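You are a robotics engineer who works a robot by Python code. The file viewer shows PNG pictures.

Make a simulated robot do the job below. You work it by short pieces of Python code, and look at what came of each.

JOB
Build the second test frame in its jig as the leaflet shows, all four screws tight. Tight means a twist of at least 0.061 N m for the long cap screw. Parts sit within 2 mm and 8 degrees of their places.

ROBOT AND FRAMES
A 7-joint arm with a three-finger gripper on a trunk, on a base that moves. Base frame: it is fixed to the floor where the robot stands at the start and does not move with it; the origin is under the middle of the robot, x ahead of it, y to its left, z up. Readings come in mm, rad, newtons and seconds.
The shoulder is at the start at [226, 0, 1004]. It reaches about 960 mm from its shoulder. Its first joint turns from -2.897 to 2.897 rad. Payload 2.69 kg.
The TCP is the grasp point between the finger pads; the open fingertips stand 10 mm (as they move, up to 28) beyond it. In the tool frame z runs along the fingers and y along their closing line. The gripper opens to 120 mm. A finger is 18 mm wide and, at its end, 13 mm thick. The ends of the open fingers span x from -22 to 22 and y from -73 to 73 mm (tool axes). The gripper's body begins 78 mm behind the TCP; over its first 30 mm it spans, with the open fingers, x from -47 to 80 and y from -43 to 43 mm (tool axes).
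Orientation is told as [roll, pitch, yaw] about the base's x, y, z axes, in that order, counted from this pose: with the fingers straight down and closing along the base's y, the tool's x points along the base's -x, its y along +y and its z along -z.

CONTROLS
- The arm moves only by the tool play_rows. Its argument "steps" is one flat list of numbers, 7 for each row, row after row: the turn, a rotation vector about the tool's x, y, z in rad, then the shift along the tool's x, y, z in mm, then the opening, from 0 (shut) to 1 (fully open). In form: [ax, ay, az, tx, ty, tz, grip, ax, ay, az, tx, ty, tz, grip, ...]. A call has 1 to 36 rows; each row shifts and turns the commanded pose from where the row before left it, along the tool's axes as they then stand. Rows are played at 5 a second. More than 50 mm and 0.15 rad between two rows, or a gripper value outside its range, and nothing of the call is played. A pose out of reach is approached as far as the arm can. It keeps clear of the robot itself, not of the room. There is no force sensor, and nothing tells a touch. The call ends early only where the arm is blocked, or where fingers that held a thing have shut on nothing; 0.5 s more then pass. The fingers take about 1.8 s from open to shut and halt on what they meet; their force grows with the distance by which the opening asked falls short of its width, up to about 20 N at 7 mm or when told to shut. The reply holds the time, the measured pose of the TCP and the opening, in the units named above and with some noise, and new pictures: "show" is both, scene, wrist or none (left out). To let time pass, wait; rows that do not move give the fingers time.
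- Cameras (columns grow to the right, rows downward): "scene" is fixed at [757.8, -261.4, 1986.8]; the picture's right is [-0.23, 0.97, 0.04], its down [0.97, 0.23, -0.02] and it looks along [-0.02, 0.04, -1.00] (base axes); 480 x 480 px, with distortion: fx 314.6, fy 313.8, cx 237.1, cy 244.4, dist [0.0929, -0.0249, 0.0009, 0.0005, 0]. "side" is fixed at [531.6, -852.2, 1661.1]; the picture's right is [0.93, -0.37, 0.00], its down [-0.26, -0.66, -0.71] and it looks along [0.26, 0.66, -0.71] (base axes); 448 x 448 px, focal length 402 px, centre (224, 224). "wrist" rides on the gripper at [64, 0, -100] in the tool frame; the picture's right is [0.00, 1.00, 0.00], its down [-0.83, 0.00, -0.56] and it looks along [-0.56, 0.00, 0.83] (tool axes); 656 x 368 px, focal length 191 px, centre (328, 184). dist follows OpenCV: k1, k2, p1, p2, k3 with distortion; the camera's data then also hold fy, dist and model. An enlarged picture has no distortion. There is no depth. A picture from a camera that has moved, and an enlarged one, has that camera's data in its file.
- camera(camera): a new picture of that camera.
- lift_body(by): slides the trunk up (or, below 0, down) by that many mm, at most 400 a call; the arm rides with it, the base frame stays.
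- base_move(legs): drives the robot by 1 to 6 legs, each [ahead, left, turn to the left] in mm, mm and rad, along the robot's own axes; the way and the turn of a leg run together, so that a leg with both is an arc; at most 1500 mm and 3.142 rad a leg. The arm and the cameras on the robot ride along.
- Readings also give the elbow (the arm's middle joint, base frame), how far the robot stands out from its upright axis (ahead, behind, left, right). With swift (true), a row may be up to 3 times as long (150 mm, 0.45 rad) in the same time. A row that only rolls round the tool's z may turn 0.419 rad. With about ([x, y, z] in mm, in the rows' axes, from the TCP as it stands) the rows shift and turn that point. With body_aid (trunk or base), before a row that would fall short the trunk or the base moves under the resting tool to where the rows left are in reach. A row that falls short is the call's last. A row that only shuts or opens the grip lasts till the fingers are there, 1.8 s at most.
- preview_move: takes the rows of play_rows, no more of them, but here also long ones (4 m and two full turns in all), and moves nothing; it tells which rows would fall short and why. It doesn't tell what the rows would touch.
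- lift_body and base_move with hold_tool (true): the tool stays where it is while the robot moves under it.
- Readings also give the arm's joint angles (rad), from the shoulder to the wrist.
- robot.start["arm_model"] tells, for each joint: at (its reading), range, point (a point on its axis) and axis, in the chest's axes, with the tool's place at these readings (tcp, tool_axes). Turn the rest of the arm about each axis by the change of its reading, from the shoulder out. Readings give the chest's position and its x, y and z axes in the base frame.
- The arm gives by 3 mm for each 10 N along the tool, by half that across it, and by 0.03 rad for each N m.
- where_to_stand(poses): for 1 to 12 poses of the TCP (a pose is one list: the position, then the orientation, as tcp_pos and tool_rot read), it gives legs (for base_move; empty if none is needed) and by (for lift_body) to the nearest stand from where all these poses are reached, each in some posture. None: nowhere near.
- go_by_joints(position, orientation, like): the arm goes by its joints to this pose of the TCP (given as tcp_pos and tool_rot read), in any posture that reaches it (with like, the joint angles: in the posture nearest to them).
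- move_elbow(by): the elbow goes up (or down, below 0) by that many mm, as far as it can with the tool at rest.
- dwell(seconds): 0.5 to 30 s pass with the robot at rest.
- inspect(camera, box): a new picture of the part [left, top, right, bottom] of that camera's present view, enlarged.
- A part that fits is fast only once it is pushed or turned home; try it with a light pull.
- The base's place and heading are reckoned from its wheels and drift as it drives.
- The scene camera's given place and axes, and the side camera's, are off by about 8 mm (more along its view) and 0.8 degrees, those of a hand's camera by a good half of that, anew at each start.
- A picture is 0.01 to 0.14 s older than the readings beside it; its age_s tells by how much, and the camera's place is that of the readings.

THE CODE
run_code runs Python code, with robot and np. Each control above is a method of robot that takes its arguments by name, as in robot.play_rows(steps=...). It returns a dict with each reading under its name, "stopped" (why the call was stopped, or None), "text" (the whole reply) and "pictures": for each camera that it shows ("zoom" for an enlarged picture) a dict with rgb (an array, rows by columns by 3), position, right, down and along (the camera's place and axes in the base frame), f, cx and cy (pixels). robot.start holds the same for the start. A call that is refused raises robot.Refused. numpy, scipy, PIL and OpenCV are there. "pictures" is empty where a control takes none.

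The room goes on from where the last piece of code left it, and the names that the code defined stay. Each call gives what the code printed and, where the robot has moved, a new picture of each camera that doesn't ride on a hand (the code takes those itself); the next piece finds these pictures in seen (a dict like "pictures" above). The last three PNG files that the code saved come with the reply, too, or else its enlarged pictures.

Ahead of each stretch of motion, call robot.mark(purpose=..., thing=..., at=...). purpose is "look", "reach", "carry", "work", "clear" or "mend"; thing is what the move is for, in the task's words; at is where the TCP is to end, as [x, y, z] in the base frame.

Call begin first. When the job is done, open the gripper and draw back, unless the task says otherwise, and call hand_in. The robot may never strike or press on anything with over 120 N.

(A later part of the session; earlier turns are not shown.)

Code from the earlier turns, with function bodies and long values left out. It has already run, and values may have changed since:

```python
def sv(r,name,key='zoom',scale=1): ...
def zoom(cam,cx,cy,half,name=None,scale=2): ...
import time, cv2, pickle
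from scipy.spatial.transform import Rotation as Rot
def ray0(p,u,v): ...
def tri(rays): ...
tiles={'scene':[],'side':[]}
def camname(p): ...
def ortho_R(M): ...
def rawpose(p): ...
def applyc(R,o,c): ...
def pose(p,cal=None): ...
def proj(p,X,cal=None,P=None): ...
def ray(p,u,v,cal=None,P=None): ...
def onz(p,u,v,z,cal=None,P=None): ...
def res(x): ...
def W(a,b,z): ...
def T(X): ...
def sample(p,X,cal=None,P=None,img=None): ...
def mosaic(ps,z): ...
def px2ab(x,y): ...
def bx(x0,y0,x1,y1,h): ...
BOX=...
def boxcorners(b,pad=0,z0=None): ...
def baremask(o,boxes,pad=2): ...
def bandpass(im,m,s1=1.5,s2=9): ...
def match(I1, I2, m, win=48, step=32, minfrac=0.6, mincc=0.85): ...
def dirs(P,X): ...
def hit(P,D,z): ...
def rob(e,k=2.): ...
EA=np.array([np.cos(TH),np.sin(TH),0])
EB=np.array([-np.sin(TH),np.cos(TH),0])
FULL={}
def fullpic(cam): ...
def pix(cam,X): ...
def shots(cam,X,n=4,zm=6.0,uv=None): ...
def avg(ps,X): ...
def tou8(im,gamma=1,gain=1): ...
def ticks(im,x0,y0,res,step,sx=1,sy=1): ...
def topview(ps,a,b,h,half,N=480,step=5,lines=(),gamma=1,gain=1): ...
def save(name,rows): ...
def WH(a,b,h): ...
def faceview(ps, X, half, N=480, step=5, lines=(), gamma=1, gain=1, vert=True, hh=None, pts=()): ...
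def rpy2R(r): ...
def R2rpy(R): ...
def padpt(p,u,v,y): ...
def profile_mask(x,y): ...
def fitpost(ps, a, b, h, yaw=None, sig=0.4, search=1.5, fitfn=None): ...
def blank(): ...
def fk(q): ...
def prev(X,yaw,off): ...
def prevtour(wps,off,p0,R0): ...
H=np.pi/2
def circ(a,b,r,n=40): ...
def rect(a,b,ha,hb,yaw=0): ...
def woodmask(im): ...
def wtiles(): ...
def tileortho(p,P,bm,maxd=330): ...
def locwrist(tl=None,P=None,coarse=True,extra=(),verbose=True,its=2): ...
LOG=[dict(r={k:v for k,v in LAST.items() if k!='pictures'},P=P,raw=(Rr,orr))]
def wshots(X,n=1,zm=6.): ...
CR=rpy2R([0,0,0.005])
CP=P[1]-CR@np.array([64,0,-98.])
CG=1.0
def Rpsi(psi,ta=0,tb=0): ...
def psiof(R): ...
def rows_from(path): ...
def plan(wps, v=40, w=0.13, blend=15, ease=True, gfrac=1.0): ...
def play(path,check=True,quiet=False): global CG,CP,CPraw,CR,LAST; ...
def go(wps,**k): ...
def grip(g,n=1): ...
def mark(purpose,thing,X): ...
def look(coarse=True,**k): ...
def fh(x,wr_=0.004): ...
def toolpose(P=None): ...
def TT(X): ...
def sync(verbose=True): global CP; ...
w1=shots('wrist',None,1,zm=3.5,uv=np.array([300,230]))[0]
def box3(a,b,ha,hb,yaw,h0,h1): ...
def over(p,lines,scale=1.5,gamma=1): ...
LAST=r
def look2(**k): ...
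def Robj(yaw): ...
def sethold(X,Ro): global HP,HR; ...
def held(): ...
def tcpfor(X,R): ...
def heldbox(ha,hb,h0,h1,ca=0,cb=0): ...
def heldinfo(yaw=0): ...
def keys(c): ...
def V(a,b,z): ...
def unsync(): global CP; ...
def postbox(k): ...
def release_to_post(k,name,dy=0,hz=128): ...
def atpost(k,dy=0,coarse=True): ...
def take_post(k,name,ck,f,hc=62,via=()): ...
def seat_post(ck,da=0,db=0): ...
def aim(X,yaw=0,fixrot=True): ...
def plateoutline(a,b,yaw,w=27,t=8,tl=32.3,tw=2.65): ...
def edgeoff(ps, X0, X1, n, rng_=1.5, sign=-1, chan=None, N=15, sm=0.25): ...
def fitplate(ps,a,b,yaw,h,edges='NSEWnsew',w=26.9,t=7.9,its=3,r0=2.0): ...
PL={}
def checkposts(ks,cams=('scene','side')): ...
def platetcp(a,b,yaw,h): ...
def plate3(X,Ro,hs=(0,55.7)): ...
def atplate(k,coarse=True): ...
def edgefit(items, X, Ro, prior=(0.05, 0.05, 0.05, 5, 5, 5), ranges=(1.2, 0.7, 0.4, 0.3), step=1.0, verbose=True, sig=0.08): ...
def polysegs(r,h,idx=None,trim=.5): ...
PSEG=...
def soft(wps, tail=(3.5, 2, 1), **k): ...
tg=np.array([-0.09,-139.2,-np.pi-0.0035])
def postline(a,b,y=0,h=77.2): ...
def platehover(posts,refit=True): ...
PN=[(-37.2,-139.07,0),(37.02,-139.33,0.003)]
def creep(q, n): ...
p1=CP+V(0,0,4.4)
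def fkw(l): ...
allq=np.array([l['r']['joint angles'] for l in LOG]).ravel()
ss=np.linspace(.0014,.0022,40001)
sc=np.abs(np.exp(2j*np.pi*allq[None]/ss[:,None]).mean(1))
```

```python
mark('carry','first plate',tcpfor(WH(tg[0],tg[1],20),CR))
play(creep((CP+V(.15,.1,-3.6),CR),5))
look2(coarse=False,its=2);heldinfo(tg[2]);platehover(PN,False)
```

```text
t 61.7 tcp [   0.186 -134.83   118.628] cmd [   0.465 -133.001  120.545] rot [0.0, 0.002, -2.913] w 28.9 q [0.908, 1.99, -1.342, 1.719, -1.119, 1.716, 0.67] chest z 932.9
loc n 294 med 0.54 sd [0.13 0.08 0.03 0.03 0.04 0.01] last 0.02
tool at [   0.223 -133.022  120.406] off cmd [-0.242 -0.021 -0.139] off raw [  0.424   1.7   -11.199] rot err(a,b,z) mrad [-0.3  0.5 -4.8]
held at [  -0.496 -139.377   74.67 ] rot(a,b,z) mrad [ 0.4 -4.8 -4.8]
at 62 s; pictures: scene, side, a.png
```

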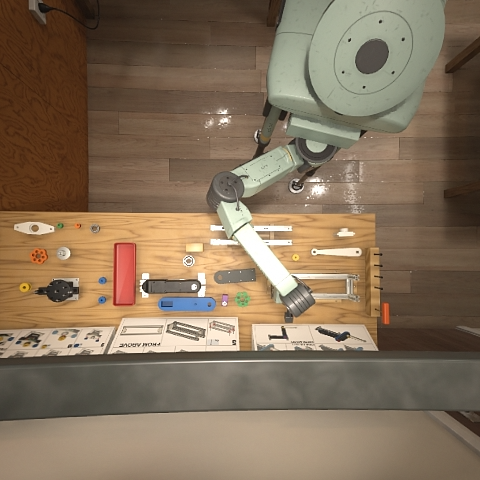

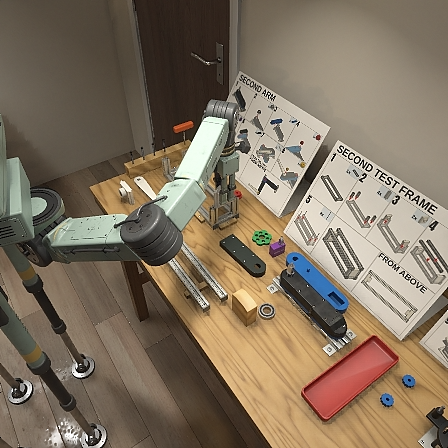

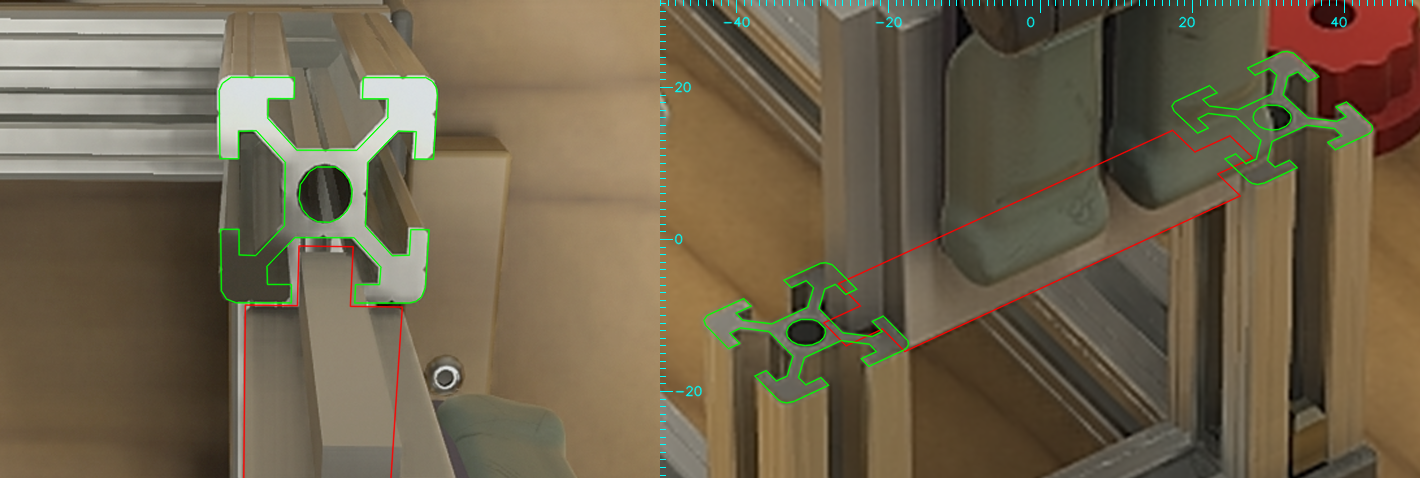

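```python
def lagz(): return LAST['tcp_pos'][2]+2.2-CP[2]
p0=CP.copy()
play([(p0+V(da,db,-z),CR,CG) for da,db,z in((.1,.05,1),(.25,.1,3),(.4,.15,6))])
print('lag',lagz())
if lagz()<1.8:
    play([(p0+V(.55,.15,-z),CR,CG) for z in(12,20,29,38,45,50,53,55,56.3)]);print('lag',lagz())
look2(its=2);X,Ro=heldinfo(tg[2])
ws=wshots(X+[0,0,45],1,2.4);sd=shots('side',X+[0,0,30],3);Ls=plate3(X,Ro)+sum([postline(*q) for q in PN],[])
save('a.png',[[over(ws[0],Ls,scale=1.3,gamma=.8)[:478,100:760],faceview(sd,X+[0,0,25],50,N=478,lines=Ls,vert=False,step=20)]])
```

```text
t 62.6 tcp [   1.027 -136.056  113.528] cmd [   0.623 -132.872  114.406] rot [0.0, 0.002, -2.913] w 28.9 q [0.906, 1.983, -1.349, 1.724, -1.127, 1.707, 0.672] chest z 932.9
lag 1.3223415291822675
t 64.7 tcp [   0.317 -135.58    64.928] cmd [   0.773 -132.872   64.106] rot [0.001, 0.0, -2.915] w 28.9 q [0.915, 1.927, -1.415, 1.796, -1.19, 1.634, 0.698] chest z 933.0
lag 3.022341529182313
loc n 200 med 0.47 sd [0.18 0.1  0.03 0.03 0.04 0.02] last 0.02
tool at [   0.973 -133.227   65.773] off cmd [ 0.201 -0.356  1.667] off raw [ 0.625  1.344 -9.532] rot err(a,b,z) mrad [-0.5  1.2 -5.1]
held at [   0.221 -139.595   20.04 ] rot(a,b,z) mrad [ 0.2 -4.1 -5. ]
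at 65 s; pictures: scene, side, a.png
```

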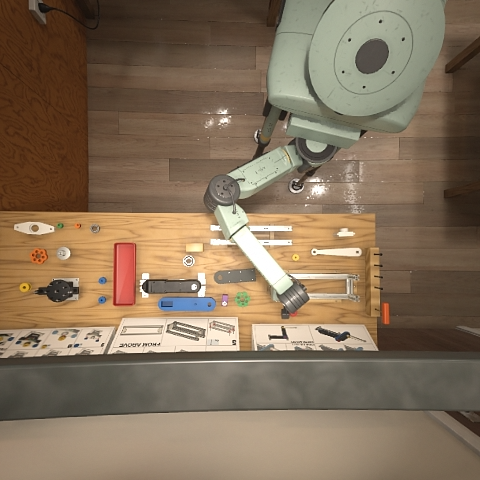

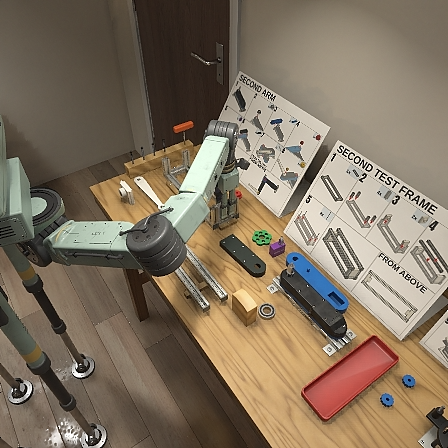

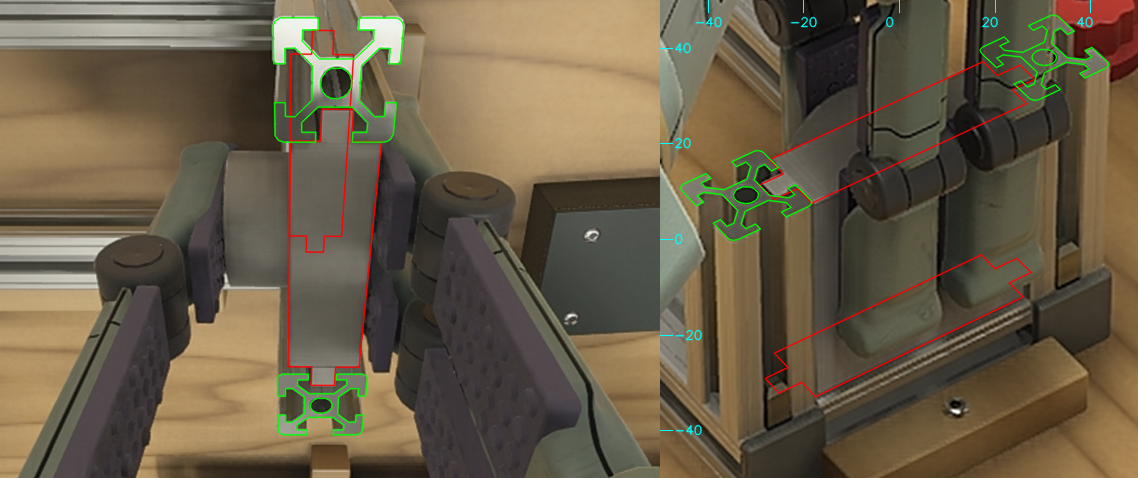

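```python
BOX['plN']=(-28,28,-149,-118,77)
mark('clear','first plate',CP+[0,0,60]);grip(0.42)
OFF=np.array([1.2,1.8,-9.8]);unsync();t=TT(CP);a,b,y=PL['plate2'][:3]
mark('reach','second plate',platetcp(a,b,y,46))
play(soft([(WH(t[0],t[1],114),),(WH(t[0],t[1],136),),(platetcp(a,b,y,120),Rpsi(y)),(platetcp(a,b,y,46),)],tail=(3,),v=40,blend=11))
f=atplate('plate2')
```

```text
t 65.5 tcp [   0.529 -135.117   61.428] cmd [   0.973 -133.227   65.773] rot [0.001, 0.0, -2.915] w 50.1 q [0.915, 1.925, -1.419, 1.798, -1.192, 1.632, 0.698] chest z 932.9
t 69.7 tcp [-201.819  111.795   41.028] cmd [-200.143  112.981   46.   ] rot [0.0, -0.002, -1.309] w 50.1 q [0.496, 1.862, -1.211, 2.353, -1.114, 1.609, 0.091] chest z 933.5
loc n 99 med 0.49 sd [0.34 0.4  0.23 0.09 0.08 0.04] last 0.02
tool at [-200.396  113.314   44.447] off cmd [-0.253  0.333 -1.553] off raw [  0.947   2.133 -11.353] rot err(a,b,z) mrad [-3.8 -0.3 -2. ]
[-193.857  113.536   -1.535   53.4     15.175]
plate top in tool [ -0.008   6.545 -11.252] 0.007537362834517447
at 70 s; pictures: scene, side, a.png
```

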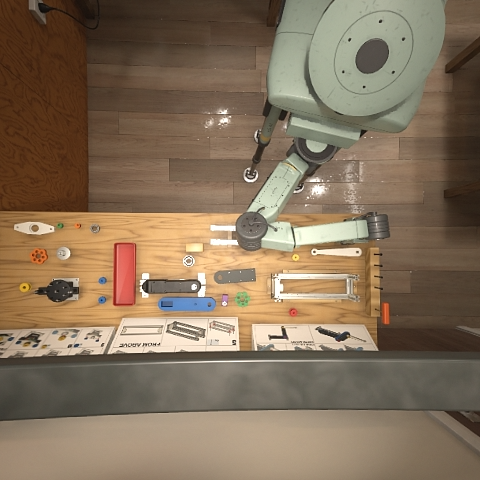

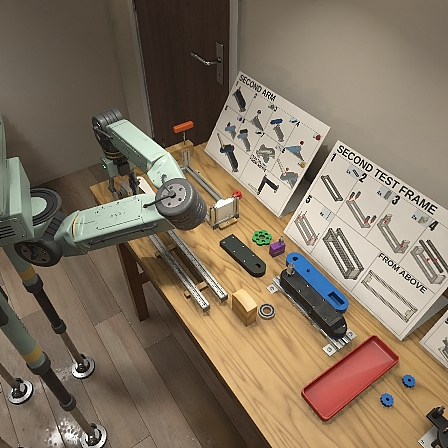

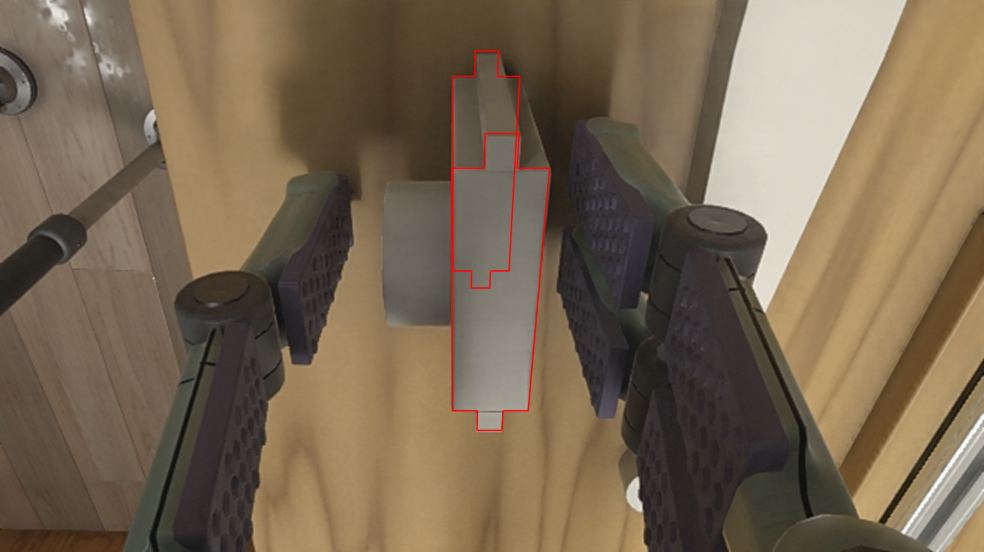

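```python
grip(0);look2(coarse=False,its=2)
assert 27<LAST['grip_width']<30
ws=wshots(WH(a,b,45),2,2.5)
R,p=toolpose();X0=WH(a,b,0);X0=X0+R[:,1]*(6.4-R[:,1]@(X0-p))
X,Ro=edgefit([(w,PSEG) for w in ws],X0,Robj(psiof(R)),prior=(.02,.003,.03,2,2,.1))
sethold(X,Ro);print(HP);heldinfo(y)
BOX['plate2']=BOX['plate2'][:4]+(0.1,)
PF=[(-37.1,140.15,0),(37.85,139.9,0)]
tg=np.array([0.38,140.03,-0.003]);Rn=Rpsi(0);OFF=np.array([1.5,1.6,-10]);unsync()
mark('carry','second plate',tcpfor(WH(tg[0],tg[1],20),Rn))
play(soft([(CP+[0,0,92],),(tcpfor(WH(tg[0],tg[1],110),Rn),Rn),(tcpfor(WH(tg[0],tg[1],81),Rn),)],tail=(3.5,2,1,.7),v=40,w=.145,blend=12))
look2();X,Ro=heldinfo(tg[2]);platehover(PF)
```

```text
t 70.7 tcp [-201.59   111.022   44.028] cmd [-200.396  113.314   44.447] rot [0.0, -0.002, -1.309] w 28.7 q [0.496, 1.864, -1.208, 2.351, -1.112, 1.609, 0.091] chest z 933.5
loc n 89 med 0.46 sd [0.34 0.42 0.26 0.09 0.09 0.04] last 0.04
tool at [-200.367  113.302   45.363] off cmd [ 0.029 -0.012  0.916] off raw [  0.976   2.121 -10.437] rot err(a,b,z) mrad [-2.9  0.  -1.4]
edgefit n 270 inl 0.83 d [-3.25 -4.32 -2.59 -0.03 -0.06  0.07] sd [0.91 1.09 0.8  0.06 0.05 0.07]
[-0.153  6.342 45.297]
held at [-194.024  113.204    0.066] rot(a,b,z) mrad [-4.4  3.1 -4. ]
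t 74.7 tcp [  0.007 132.029 122.628] cmd [  0.227 133.688 126.297] rot [-0.003, 0.004, 0.231] w 28.7 q [0.26, 1.874, -1.271, 1.607, -1.241, 1.848, -1.927] chest z 933.0
loc n 178 med 0.44 sd [0.37 0.19 0.1  0.06 0.11 0.03] last 0.01
tool at [  0.715 133.133 125.728] off cmd [ 0.488 -0.554 -0.569] off raw [  1.988   1.046 -10.569] rot err(a,b,z) mrad [-1.4  0.5 -1.8]
held at [  0.859 139.413  80.422] rot(a,b,z) mrad [-4.5 -1.  -1.4]
edgefit n 270 inl 0.73 d [ 0.32  0.79 -0.64 -0.1  -0.06  0.02] sd [1.08 1.11 0.89 0.07 0.06 0.07]
held at [  0.762 139.356  80.443] rot(a,b,z) mrad [-4.2 -0.2 -2. ]
at 75 s; pictures: scene, side, a.png
```

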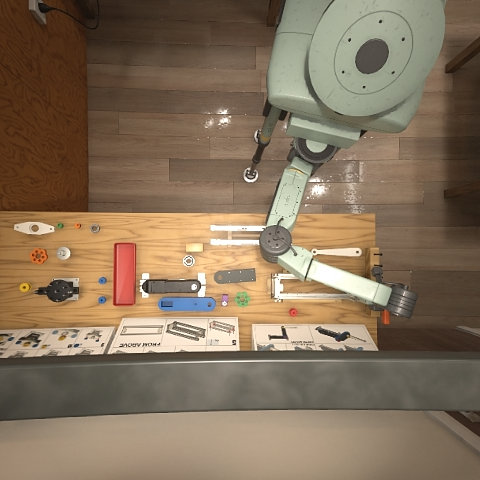

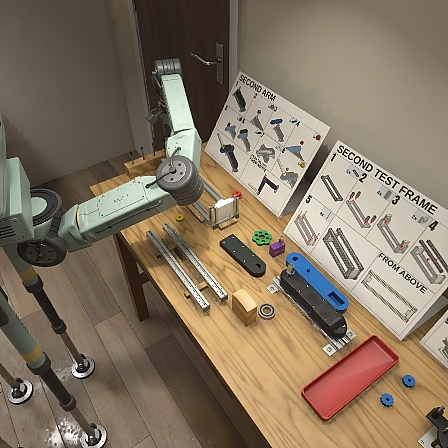

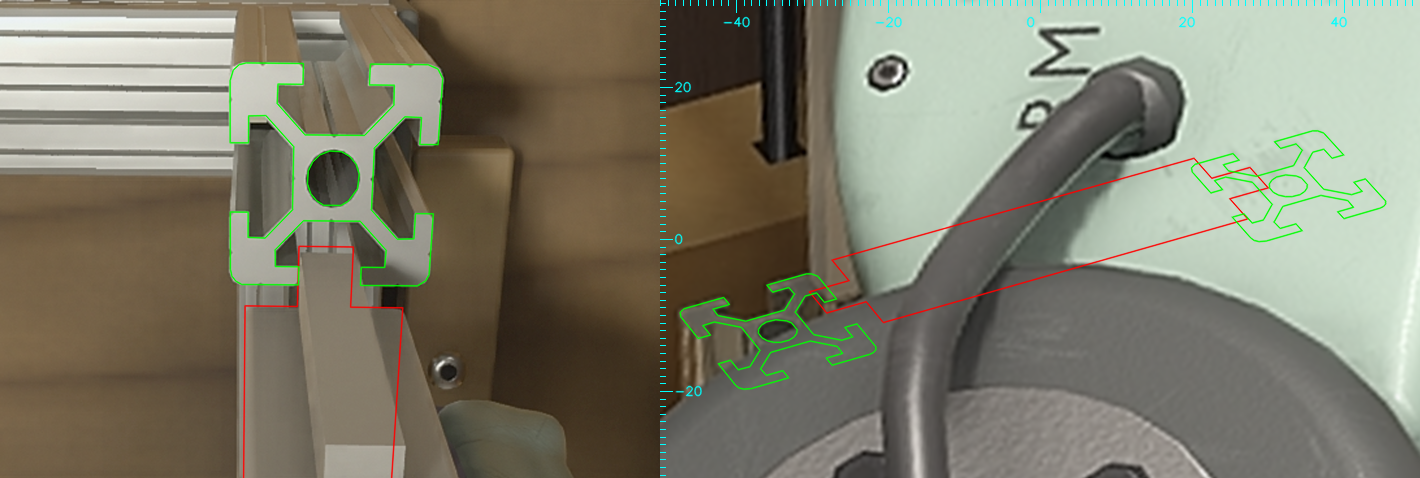

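```python
play(creep(aim(WH(tg[0],tg[1],77.9),tg[2],None),3))
look2(coarse=False,its=2);X,_=heldinfo(tg[2]);e=tg[:2]-TT(X)[:2];print(e)
if abs(e[0])<.45 and abs(e[1])<.3:
    play(creep((CP+V(e[0]*.6,e[1]*.6,-3.6),CR),5))
    look2(coarse=False,its=2);heldinfo(tg[2])
platehover(PF,False)
```

```text
t 75.4 tcp [  0.151 133.948 121.028] cmd [  0.333 133.807 123.185] rot [-0.005, 0.002, 0.231] w 28.7 q [0.26, 1.873, -1.274, 1.614, -1.243, 1.845, -1.922] chest z 933.0
loc n 174 med 0.4 sd [0.34 0.19 0.09 0.06 0.1  0.03] last 0.02
tool at [ -0.334 134.308 122.877] off cmd [-0.668  0.501 -0.309] off raw [  1.32    1.547 -10.878] rot err(a,b,z) mrad [-2.7 -0.1 -1.8]
held at [ -0.263 140.474  77.584] rot(a,b,z) mrad [-5.5 -0.7 -2.1]
[ 0.643 -0.444]
at 75 s; pictures: scene, side, a.png
```

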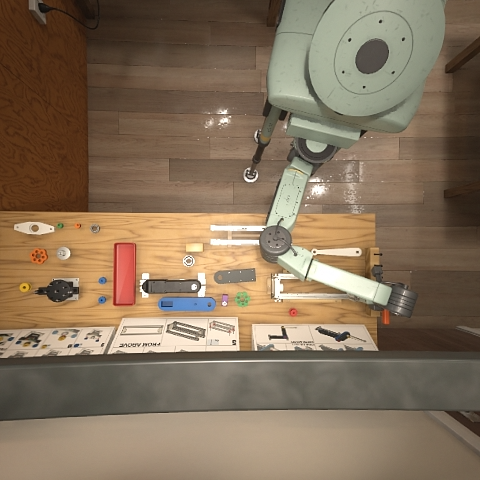

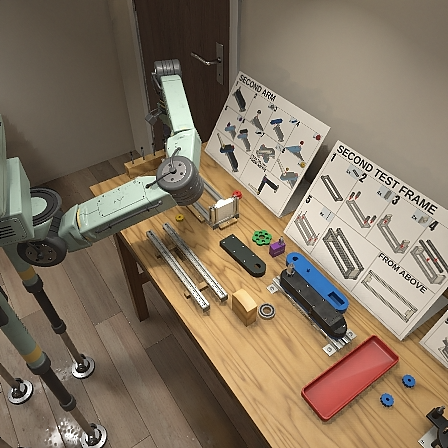

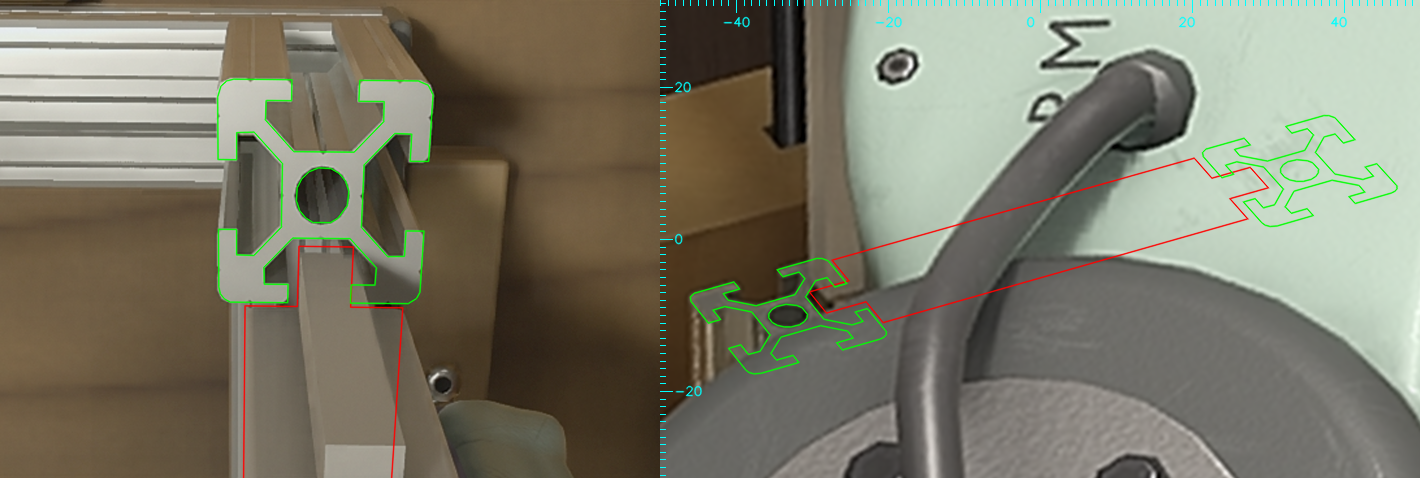

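```python
p0=CP.copy()
play([(p0+V(.3,-.22,-z),CR,CG) for z in(.3,.9,1.5)])
look2(coarse=False,its=2);X,_=heldinfo(tg[2]);e=tg[:2]-TT(X)[:2];print(e)
if abs(e[0])<.6 and abs(e[1])<.33 and TT(X)[2]<76.7:
    play(creep((CP+V(e[0]*.3,e[1]*.3,-3),CR),4))
    look2(coarse=False,its=2);heldinfo(tg[2])
platehover(PF,False)
```

```text
t 76.4 tcp [  0.036 133.461 119.128] cmd [ -0.034 134.088 121.377] rot [-0.005, 0.004, 0.231] w 28.7 q [0.26, 1.871, -1.276, 1.618, -1.244, 1.841, -1.922] chest z 933.0
loc n 177 med 0.36 sd [0.32 0.18 0.09 0.06 0.09 0.02] last 0.02
tool at [ -0.214 134.182 121.391] off cmd [-0.18   0.093  0.014] off raw [  1.141   1.641 -10.864] rot err(a,b,z) mrad [-2.3  0.5 -2. ]
held at [ -0.169 140.364  76.1  ] rot(a,b,z) mrad [-5.1 -0.1 -2.2]
[ 0.549 -0.334]
at 76 s; pictures: scene, side, a.png
```

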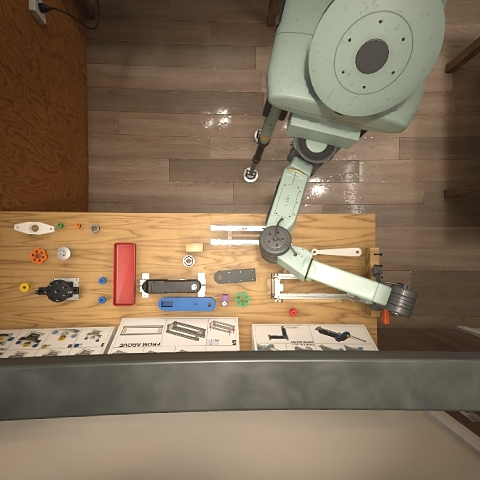

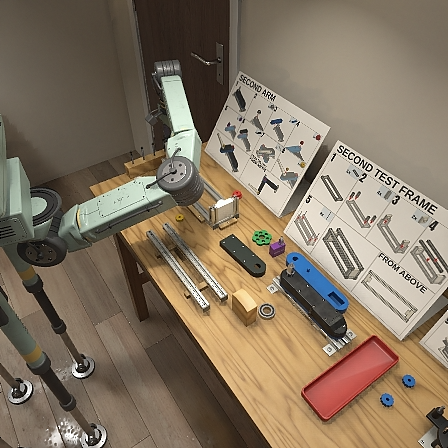

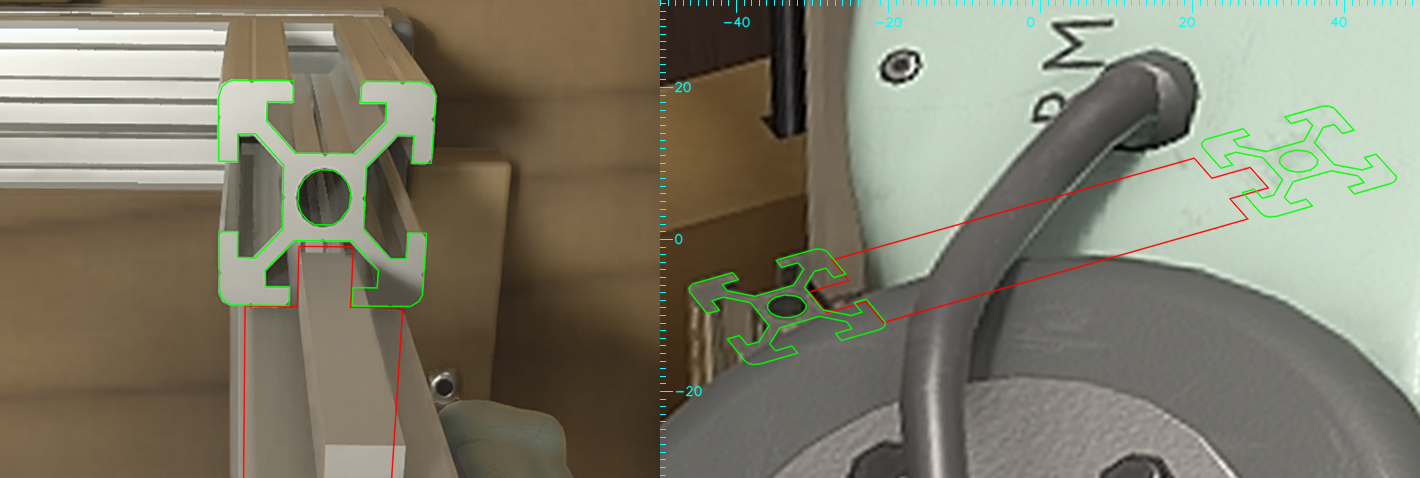

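```python
p0=CP.copy()
play([(p0+V(.2,-.2,-z),CR,CG) for z in(.4,1.2,2.2,3.6)])
look2(coarse=False,its=2);X,_=heldinfo(tg[2]);h=TT(X)[2]
if h<73.3:
    p0=CP.copy();e=tg[:2]-TT(X)[:2];d=h-20
    play([(p0+V(e[0]*.5,e[1]*.5,-z),CR,CG) for z in(3,9,17,26,35,d-10,d-5,d-2,d,d+1.5)])
    look2(its=2);X,Ro=heldinfo(tg[2])
X,Ro=held()
ws=wshots(X+[0,0,45],1,2.4);sd=shots('side',X+[0,0,30],3);Ls=plate3(X,Ro)+sum([postline(*q) for q in PF],[])
save('a.png',[[over(ws[0],Ls,scale=1.3,gamma=.8)[:478,100:760]]])
```

```text
t 77.5 tcp [ -0.205 131.566 116.828] cmd [ -0.014 133.982 117.791] rot [-0.005, 0.002, 0.231] w 28.7 q [0.264, 1.866, -1.278, 1.625, -1.248, 1.838, -1.92] chest z 933.0
loc n 175 med 0.41 sd [0.35 0.18 0.09 0.06 0.1  0.02] last 0.08
tool at [ -0.35  133.233 118.176] off cmd [-0.336 -0.749  0.386] off raw [  0.805   0.892 -10.478] rot err(a,b,z) mrad [-2.3  0.2 -2. ]
held at [ -0.29  139.416  72.886] rot(a,b,z) mrad [-5.1 -0.5 -2.2]
t 79.7 tcp [ -0.508 132.459  62.528] cmd [ -0.015 133.54   63.791] rot [-0.003, 0.0, 0.23] w 28.7 q [0.284, 1.796, -1.342, 1.705, -1.314, 1.765, -1.897] chest z 933.1
loc n 140 med 0.43 sd [0.32 0.2  0.09 0.05 0.08 0.03] last 0.03
tool at [ -0.273 133.726  65.158] off cmd [-0.258  0.186  1.367] off raw [ 0.547  1.078 -9.111] rot err(a,b,z) mrad [-1.4 -3.  -2.3]
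held at [ -0.065 139.95   19.873] rot(a,b,z) mrad [-4.2 -3.7 -2.5]
at 80 s; pictures: scene, side, a.png
```

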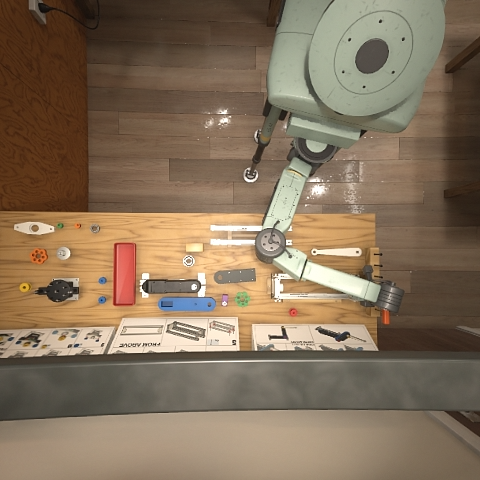

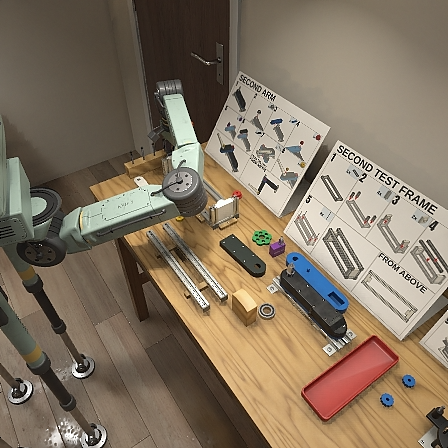

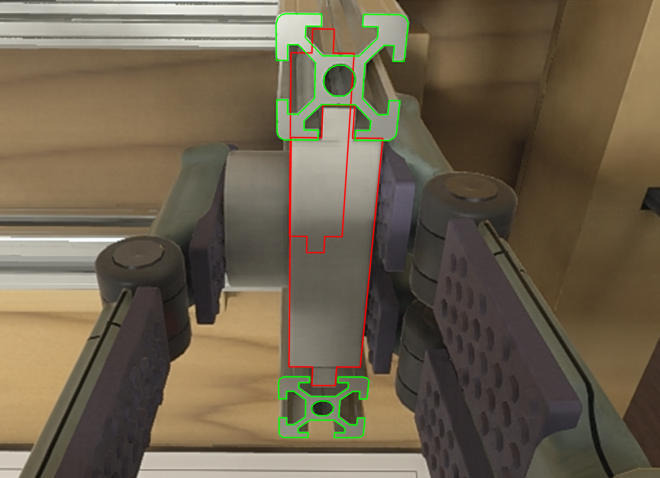

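```python
from scipy.optimize import minimize
def fithole(ps,a,b,h,r=2.5,search=2.0,arc=None):
    rs=0.1;g=np.arange(-9,9,rs);aa,bb=np.meshgrid(a+g,b+g,indexing='ij')
    im=np.sqrt(np.maximum(avg(ps,WH(aa,bb,np.full(aa.shape,h))).astype(np.float32)@np.array([.2,.3,.5],np.float32),0))
    t=np.linspace(0,2*np.pi,72,endpoint=False) if arc is None else np.linspace(*arc,50)
    def sc(x):
        v=[cv2.remap(im,((x[1]+rr*np.sin(t)+9)/rs).astype(np.float32)[None],((x[0]+rr*np.cos(t)+9)/rs).astype(np.float32)[None],cv2.INTER_CUBIC)[0] for rr in(r-.3,r+.3)]
        d=v[1]-v[0];return -np.mean(np.sign(d)*np.sqrt(np.abs(d)+.05))
    x0=min(((i,j) for i in np.arange(-search,search+.01,.25) for j in np.arange(-search,search+.01,.25)),key=sc)
    o=minimize(sc,x0,method='Nelder-Mead',options={'xatol':.005,'initial_simplex':np.array(x0)+np.vstack([np.zeros(2),np.eye(2)*.15])})
    return np.array([a+o.x[0],b+o.x[1],-o.fun])
BOX['plF']=(-28,28,118,149,77)
RL={};ims=[]
for k,hs in {'railA':[(-216.7,-368.5),(-216,-88.6)],'railB':[(-164.7,-368.7),(-164,-88.8)]}.items():
    o=[fithole(tiles['scene'],*q,28.1) for q in hs];RL[k]=np.array(o)[:,:2];print(k,o,np.linalg.norm(RL[k][1]-RL[k][0]))
    s_=shots('scene',WH(*hs[0],28),3);print('now',fithole(s_,*hs[0],28.1))
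q=RL['railB'][0];sd=shots('side',WH(*q,24),4)
Ls=box3(q[0],q[1]+20,10,30,0,14.2,34.2)
wz=w1
save('a.png',[[faceview(sd,WH(*q,22),25,lines=Ls),topview(s_,*q,28.1,16,lines=[circ(*q,2.5)]),faceview([w1],WH(RL['railB'][1][0],RL['railB'][1][1]+9.5,20),22,gamma=.6,lines=[WH(np.array([-174,-154]),np.full(2,RL['railB'][1][1]+9.5),np.full(2,h)) for h in(4.2,8.2,14.2)])]])
```

```text
railA [array([-216.468, -368.4  ,    2.282]), array([-214.817,  -88.507,    2.712])] 279.897791680179
now [-216.428 -368.305    2.203]
railB [array([-164.513, -368.621,    2.094]), array([-162.893,  -88.793,    2.323])] 279.83288441106686
now [-164.619 -368.639    2.05 ]
at 80 s; pictures: a.png
```

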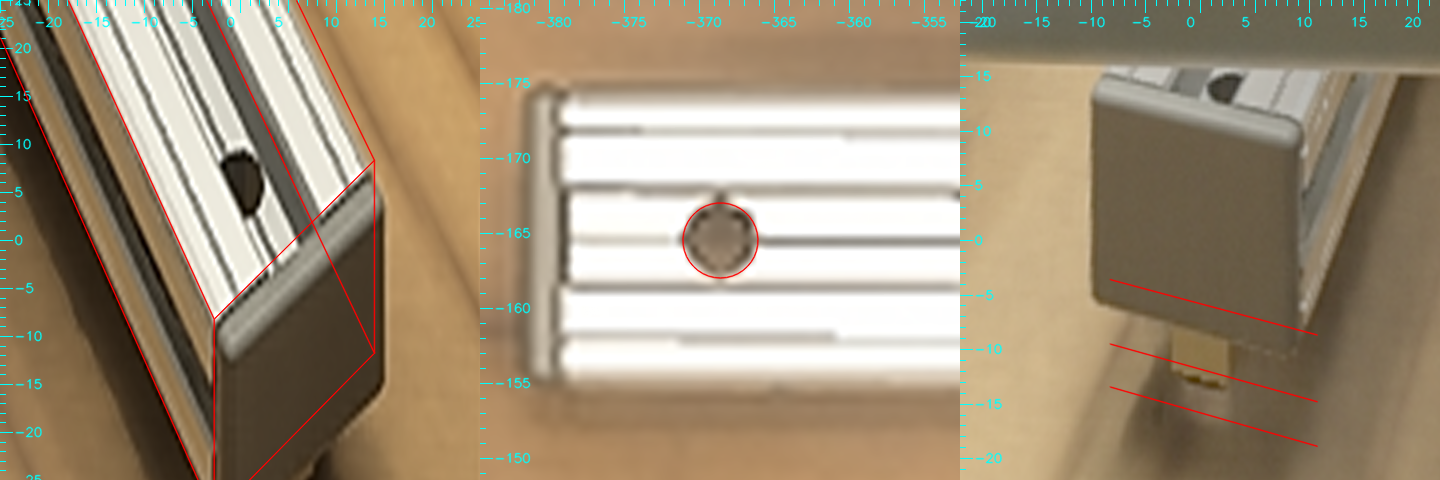

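```python
def railpose(k):
    c=RL[k].mean(0);d=RL[k][1]-RL[k][0];return c[0],c[1],-np.arctan2(d[0],d[1])
def rail3(X,Ro):
    # origin: middle of the underside
    L=[]
    r=rect(0,0,10,150);L.append(X+np.c_[r,np.full(5,20)]@Ro.T)
    for s_ in(-1,1):
        r=circ(0,s_*139.93,2.5);L.append(X+np.c_[r,np.full(len(r),14)]@Ro.T)
    return L
mark('clear','second plate',CP+[0,0,60]);grip(0.34)
OFF=np.array([0.0,2.4,-10.3]);unsync();t=TT(CP);a,b,y=railpose('railB')
mark('reach','first rail',WH(a,b,42))
play(soft([(WH(t[0],t[1],114),),(WH(t[0],t[1],136),),(WH(-110,-110,128),Rpsi(-1.15)),(WH(a,b,100),Rpsi(y-H)),(WH(a,b,42),)],tail=(3,),v=40,blend=11))
look2();R,p=toolpose();print(R.T@(WH(a,b,34.1)-p))
save('a.png',[over(FULL['wrist'],rail3(WH(a,b,14.1),Robj(y)))])
checkposts(['ff','nf','fn','nn'])
```

```text
t 80.5 tcp [  0.357 133.077  61.828] cmd [ -0.273 133.726  65.158] rot [-0.003, 0.0, 0.23] w 41.1 q [0.286, 1.792, -1.342, 1.709, -1.316, 1.761, -1.895] chest z 933.2
t 84.4 tcp [-163.696 -231.201   38.928] cmd [-163.703 -228.707   42.   ] rot [-0.002, 0.0, -1.348] w 41.1 q [1.47, 1.772, -1.246, 2.225, -1.211, 1.698, -0.977] chest z 933.4
loc n 91 med 0.51 sd [0.39 0.18 0.15 0.03 0.07 0.04] last 0.02
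tool at [-163.635 -228.945   40.213] off cmd [ 0.067 -0.238 -1.787] off raw [  0.067   2.162 -12.087] rot err(a,b,z) mrad [-1.9  0.5 -3.6]
[ 0.249 -0.067  6.113]
ff (37.4, 140.2) [array([ 37.821, 139.918,  -0.002,   0.822]), array([ 37.805, 139.846,   0.005,   0.695])]
nf (-37.1, 140.2) [array([-37.144, 140.176,   0.   ,   0.769]), array([-37.296, 140.076,  -0.008,   0.521])]
fn (37.4, -139.7) [array([  37.182, -139.48 ,    0.004,    0.842]), array([  37.165, -139.503,    0.005,    0.775])]
nn (-37.1, -139.7) [array([ -37.262, -139.11 ,   -0.   ,    0.792]), array([ -37.302, -139.09 ,   -0.002,    0.703])]
at 84 s; pictures: scene, side, a.png
```

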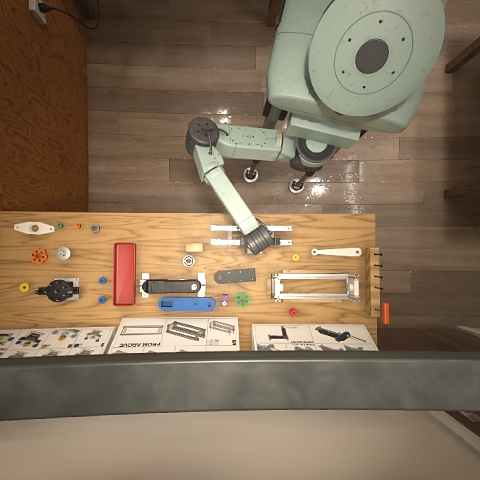

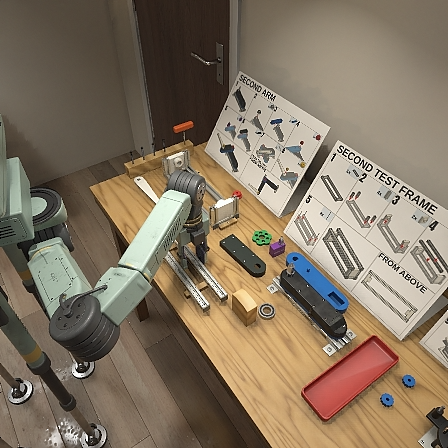

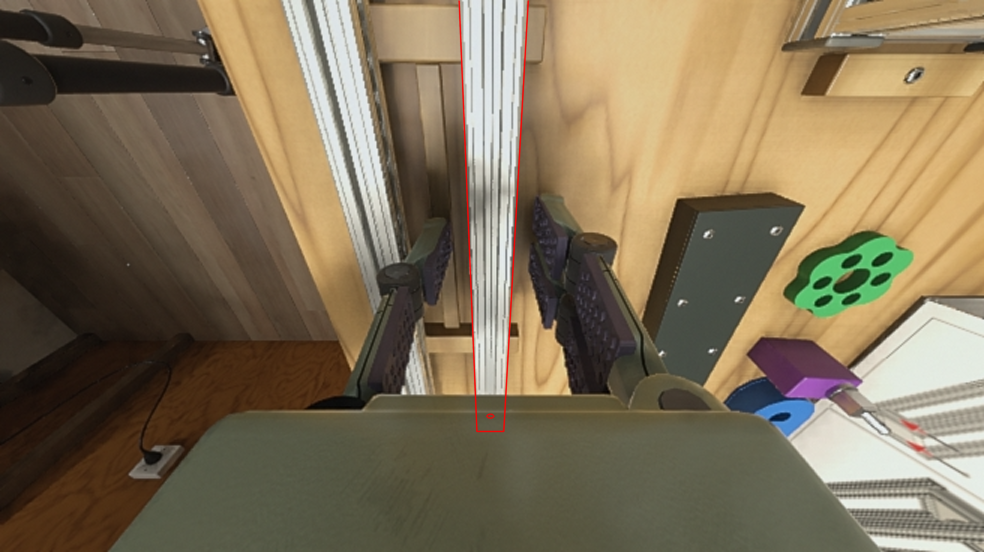

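```python
def railholes(X,Ro,cam='scene',n=3,search=1.5):
    out=[];ims=[]
    for s_ in(-1,1):
        q=TT(X+Ro@[0,s_*139.93,14]);sh=shots(cam,WH(*q),n);f=fithole(sh,*q,search=search);out.append(f);print(cam,'hole model',q,'seen',f)
        ims.append(sh)
    return np.array(out),ims
def take_rail(k,name,tg):
    a,b,y=railpose(k)
    grip(0);look2(coarse=False,its=2);assert 18.5<LAST['grip_width']<21.5
    o,_=railholes(WH(a,b,14.1),Robj(y));RL[k]=o[:,:2];a,b,y=railpose(k)
    sethold(WH(a,b,14.1),Robj(y));print('HP',HP,y-H-psiof(toolpose()[0]))
    BOX[k]=BOX[k][:4]+(0.1,)
    Rn=Rpsi(tg[2]-H+.002);unsync();t=TT(CP)
    mark('carry',name,tcpfor(WH(tg[0],tg[1],77.2),Rn))
    play(soft([(CP+[0,0,40],),(WH(t[0]+35,t[1]+25,t[2]+98),),(tcpfor(WH(tg[0],tg[1],116),Rn),Rn),(tcpfor(WH(tg[0],tg[1],90.5),Rn),)],tail=(3.5,2,1,.7),v=36,blend=12))
def railhover(posts):
    X,Ro=heldinfo(tg[2]);o,ims=railholes(X,Ro);rows=[[],[]]
    for i,s_ in enumerate((-1,1)):
        E=X+Ro@[0,s_*139.93,0];sd=shots('side',E,3)
        Ls=rail3(X,Ro)+postline(*posts[i])
        for s2 in(-1,1):
            r=rect(0,s_*139.93+s2*7.3,1.7,1.2);Ls.append(X+np.c_[r,np.full(5,-8.5)]@Ro.T)
        rows[0]+=[faceview(ims[i],E+[0,0,8],20,N=360,lines=Ls,vert=False,step=10),faceview(sd,E+[0,0,3],24,N=360,lines=Ls,vert=False,step=10)]
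    save('a.png',rows[:1]);return o
OFF=np.array([1.0,1.5,-10.9]);tg=np.array([37.49,0.2,-0.0023]);PP=[(37.17,-139.49,0.004),(37.81,139.88,0)]
take_rail('railB','first rail',tg)
look2(extra=[(25,50,-153,153,112)]);o=railhover(PP)
```

```text
t 85.4 tcp [-163.696 -231.201   39.128] cmd [-163.635 -228.945   40.213] rot [0.0, 0.0, -1.348] w 20.3 q [1.47, 1.772, -1.246, 2.227, -1.211, 1.698, -0.977] chest z 933.4
loc n 97 med 0.5 sd [0.42 0.18 0.18 0.03 0.07 0.05] last 0.06
tool at [-163.653 -228.929   40.422] off cmd [-0.018  0.016  0.209] off raw [  0.049   2.178 -11.878] rot err(a,b,z) mrad [-2.1  0.1 -3.5]
scene hole model [-164.513 -368.635   28.1  ] seen [-164.738 -368.634    1.934]
scene hole model [-162.893  -88.78    28.1  ] seen [-162.516  -88.766    2.371]
HP [ 0.285  0.026 26.321] 0.0013316631417907843
t 89.0 tcp [ 38.454  -2.993 114.928] cmd [ 37.464  -0.085 116.821] rot [0.001, 0.001, -1.34] w 20.3 q [0.565, 1.993, -1.4, 1.607, -1.14, 1.71, -0.688] chest z 933.1
loc n 237 med 0.43 sd [0.14 0.09 0.1  0.03 0.05 0.03] last 0.0
tool at [ 37.245  -0.941 117.376] off cmd [-0.219 -0.856  0.555] off raw [  0.781   0.644 -10.345] rot err(a,b,z) mrad [-2.8 -2.  -1.5]
held at [37.323 -0.73  91.054] rot(a,b,z) mrad [-0.7 -2.1  1.8]
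scene hole model [  37.226 -140.65   105.148] seen [  37.104 -140.841    2.136]
scene hole model [ 37.363 139.21  104.961] seen [ 37.283 139.093   1.809]
at 89 s; pictures: scene, side, a.png
```

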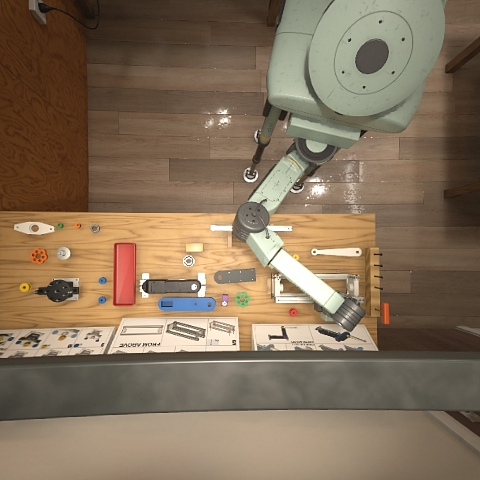

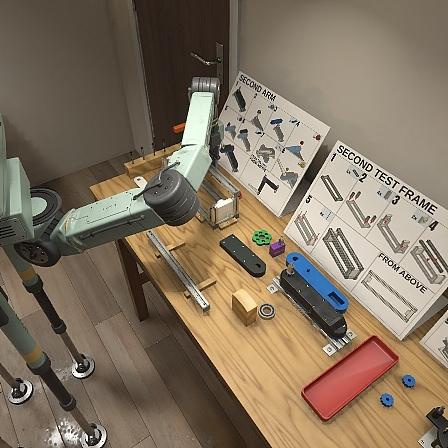

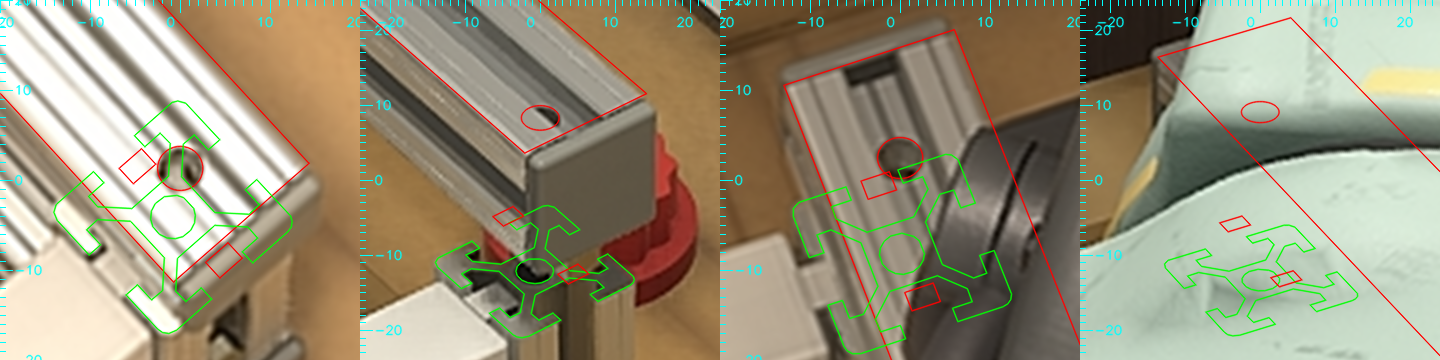

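```python
HP=HP+CR.T@V(-.1,-.15,0)
play(creep((CP+V(.2,.65,-5),CR),3))
EX=[(25,50,-153,153,108)]
look2(coarse=False,its=2,extra=EX);o=railhover(PP)
```

```text
t 90.0 tcp [ 37.046  -1.12  109.728] cmd [ 37.445  -0.291 112.376] rot [0.001, 0.001, -1.34] w 20.3 q [0.565, 1.986, -1.408, 1.618, -1.147, 1.7, -0.682] chest z 933.1
loc n 218 med 0.5 sd [0.14 0.09 0.1  0.03 0.05 0.03] last 0.08
tool at [ 37.312   0.261 110.774] off cmd [-0.133  0.552 -1.602] off raw [  0.648   1.196 -11.947] rot err(a,b,z) mrad [-2.7 -2.2 -1.1]
held at [37.295  0.324 84.453] rot(a,b,z) mrad [-0.6 -2.2  2.2]
scene hole model [  37.248 -139.597   98.537] seen [  37.109 -139.723    2.082]
scene hole model [ 37.279 140.263  98.368] seen [ 37.299 140.277   2.016]
at 90 s; pictures: scene, side, a.png
```

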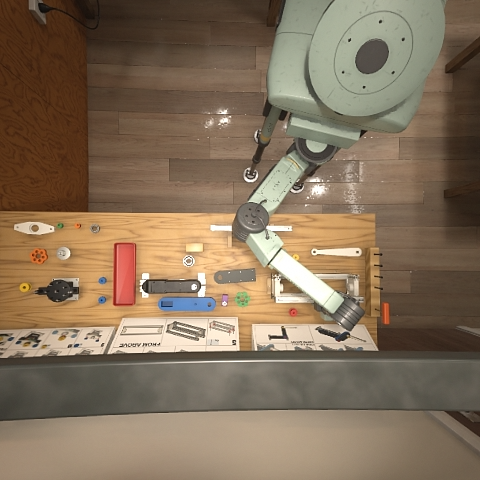

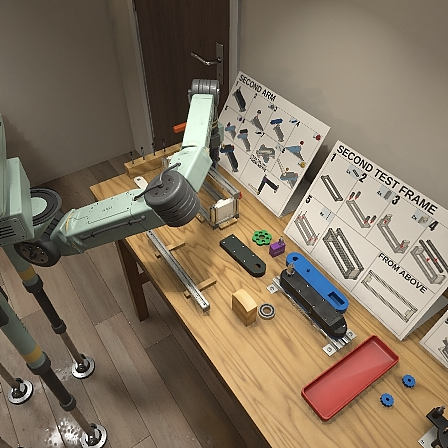

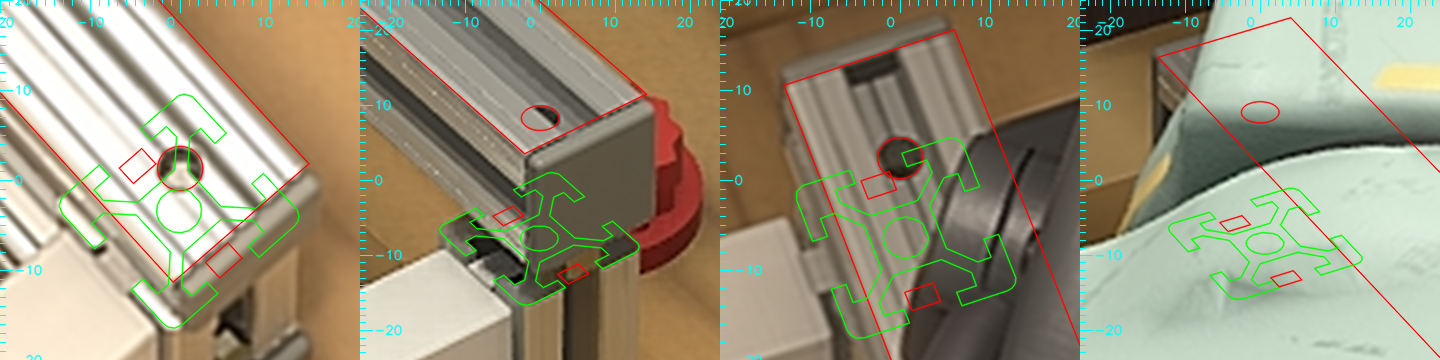

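```python
p0=CP.copy()
play([(p0+V(.2,0,-z),CR,CG) for z in(1,2.3,4,5.8,7.3,9)])
look2(coarse=False,its=2,extra=EX);o=railhover(PP)
```

```text
t 91.4 tcp [ 37.092  -0.926 102.528] cmd [ 37.512   0.261 101.774] rot [0.001, 0.001, -1.34] w 20.3 q [0.565, 1.977, -1.415, 1.627, -1.155, 1.689, -0.679] chest z 933.2
loc n 205 med 0.45 sd [0.15 0.1  0.1  0.03 0.05 0.03] last 0.07
tool at [ 37.771   0.536 103.539] off cmd [0.259 0.275 1.765] off raw [  0.907   1.471 -10.182] rot err(a,b,z) mrad [-3.1 -2.5 -1.4]
held at [37.762  0.59  77.218] rot(a,b,z) mrad [-1.  -2.5  1.9]
scene hole model [  37.669 -139.327   91.354] seen [  37.541 -139.366    2.345]
scene hole model [ 37.783 140.533  91.081] seen [ 37.928 140.562   2.069]
at 91 s; pictures: scene, side, a.png
```

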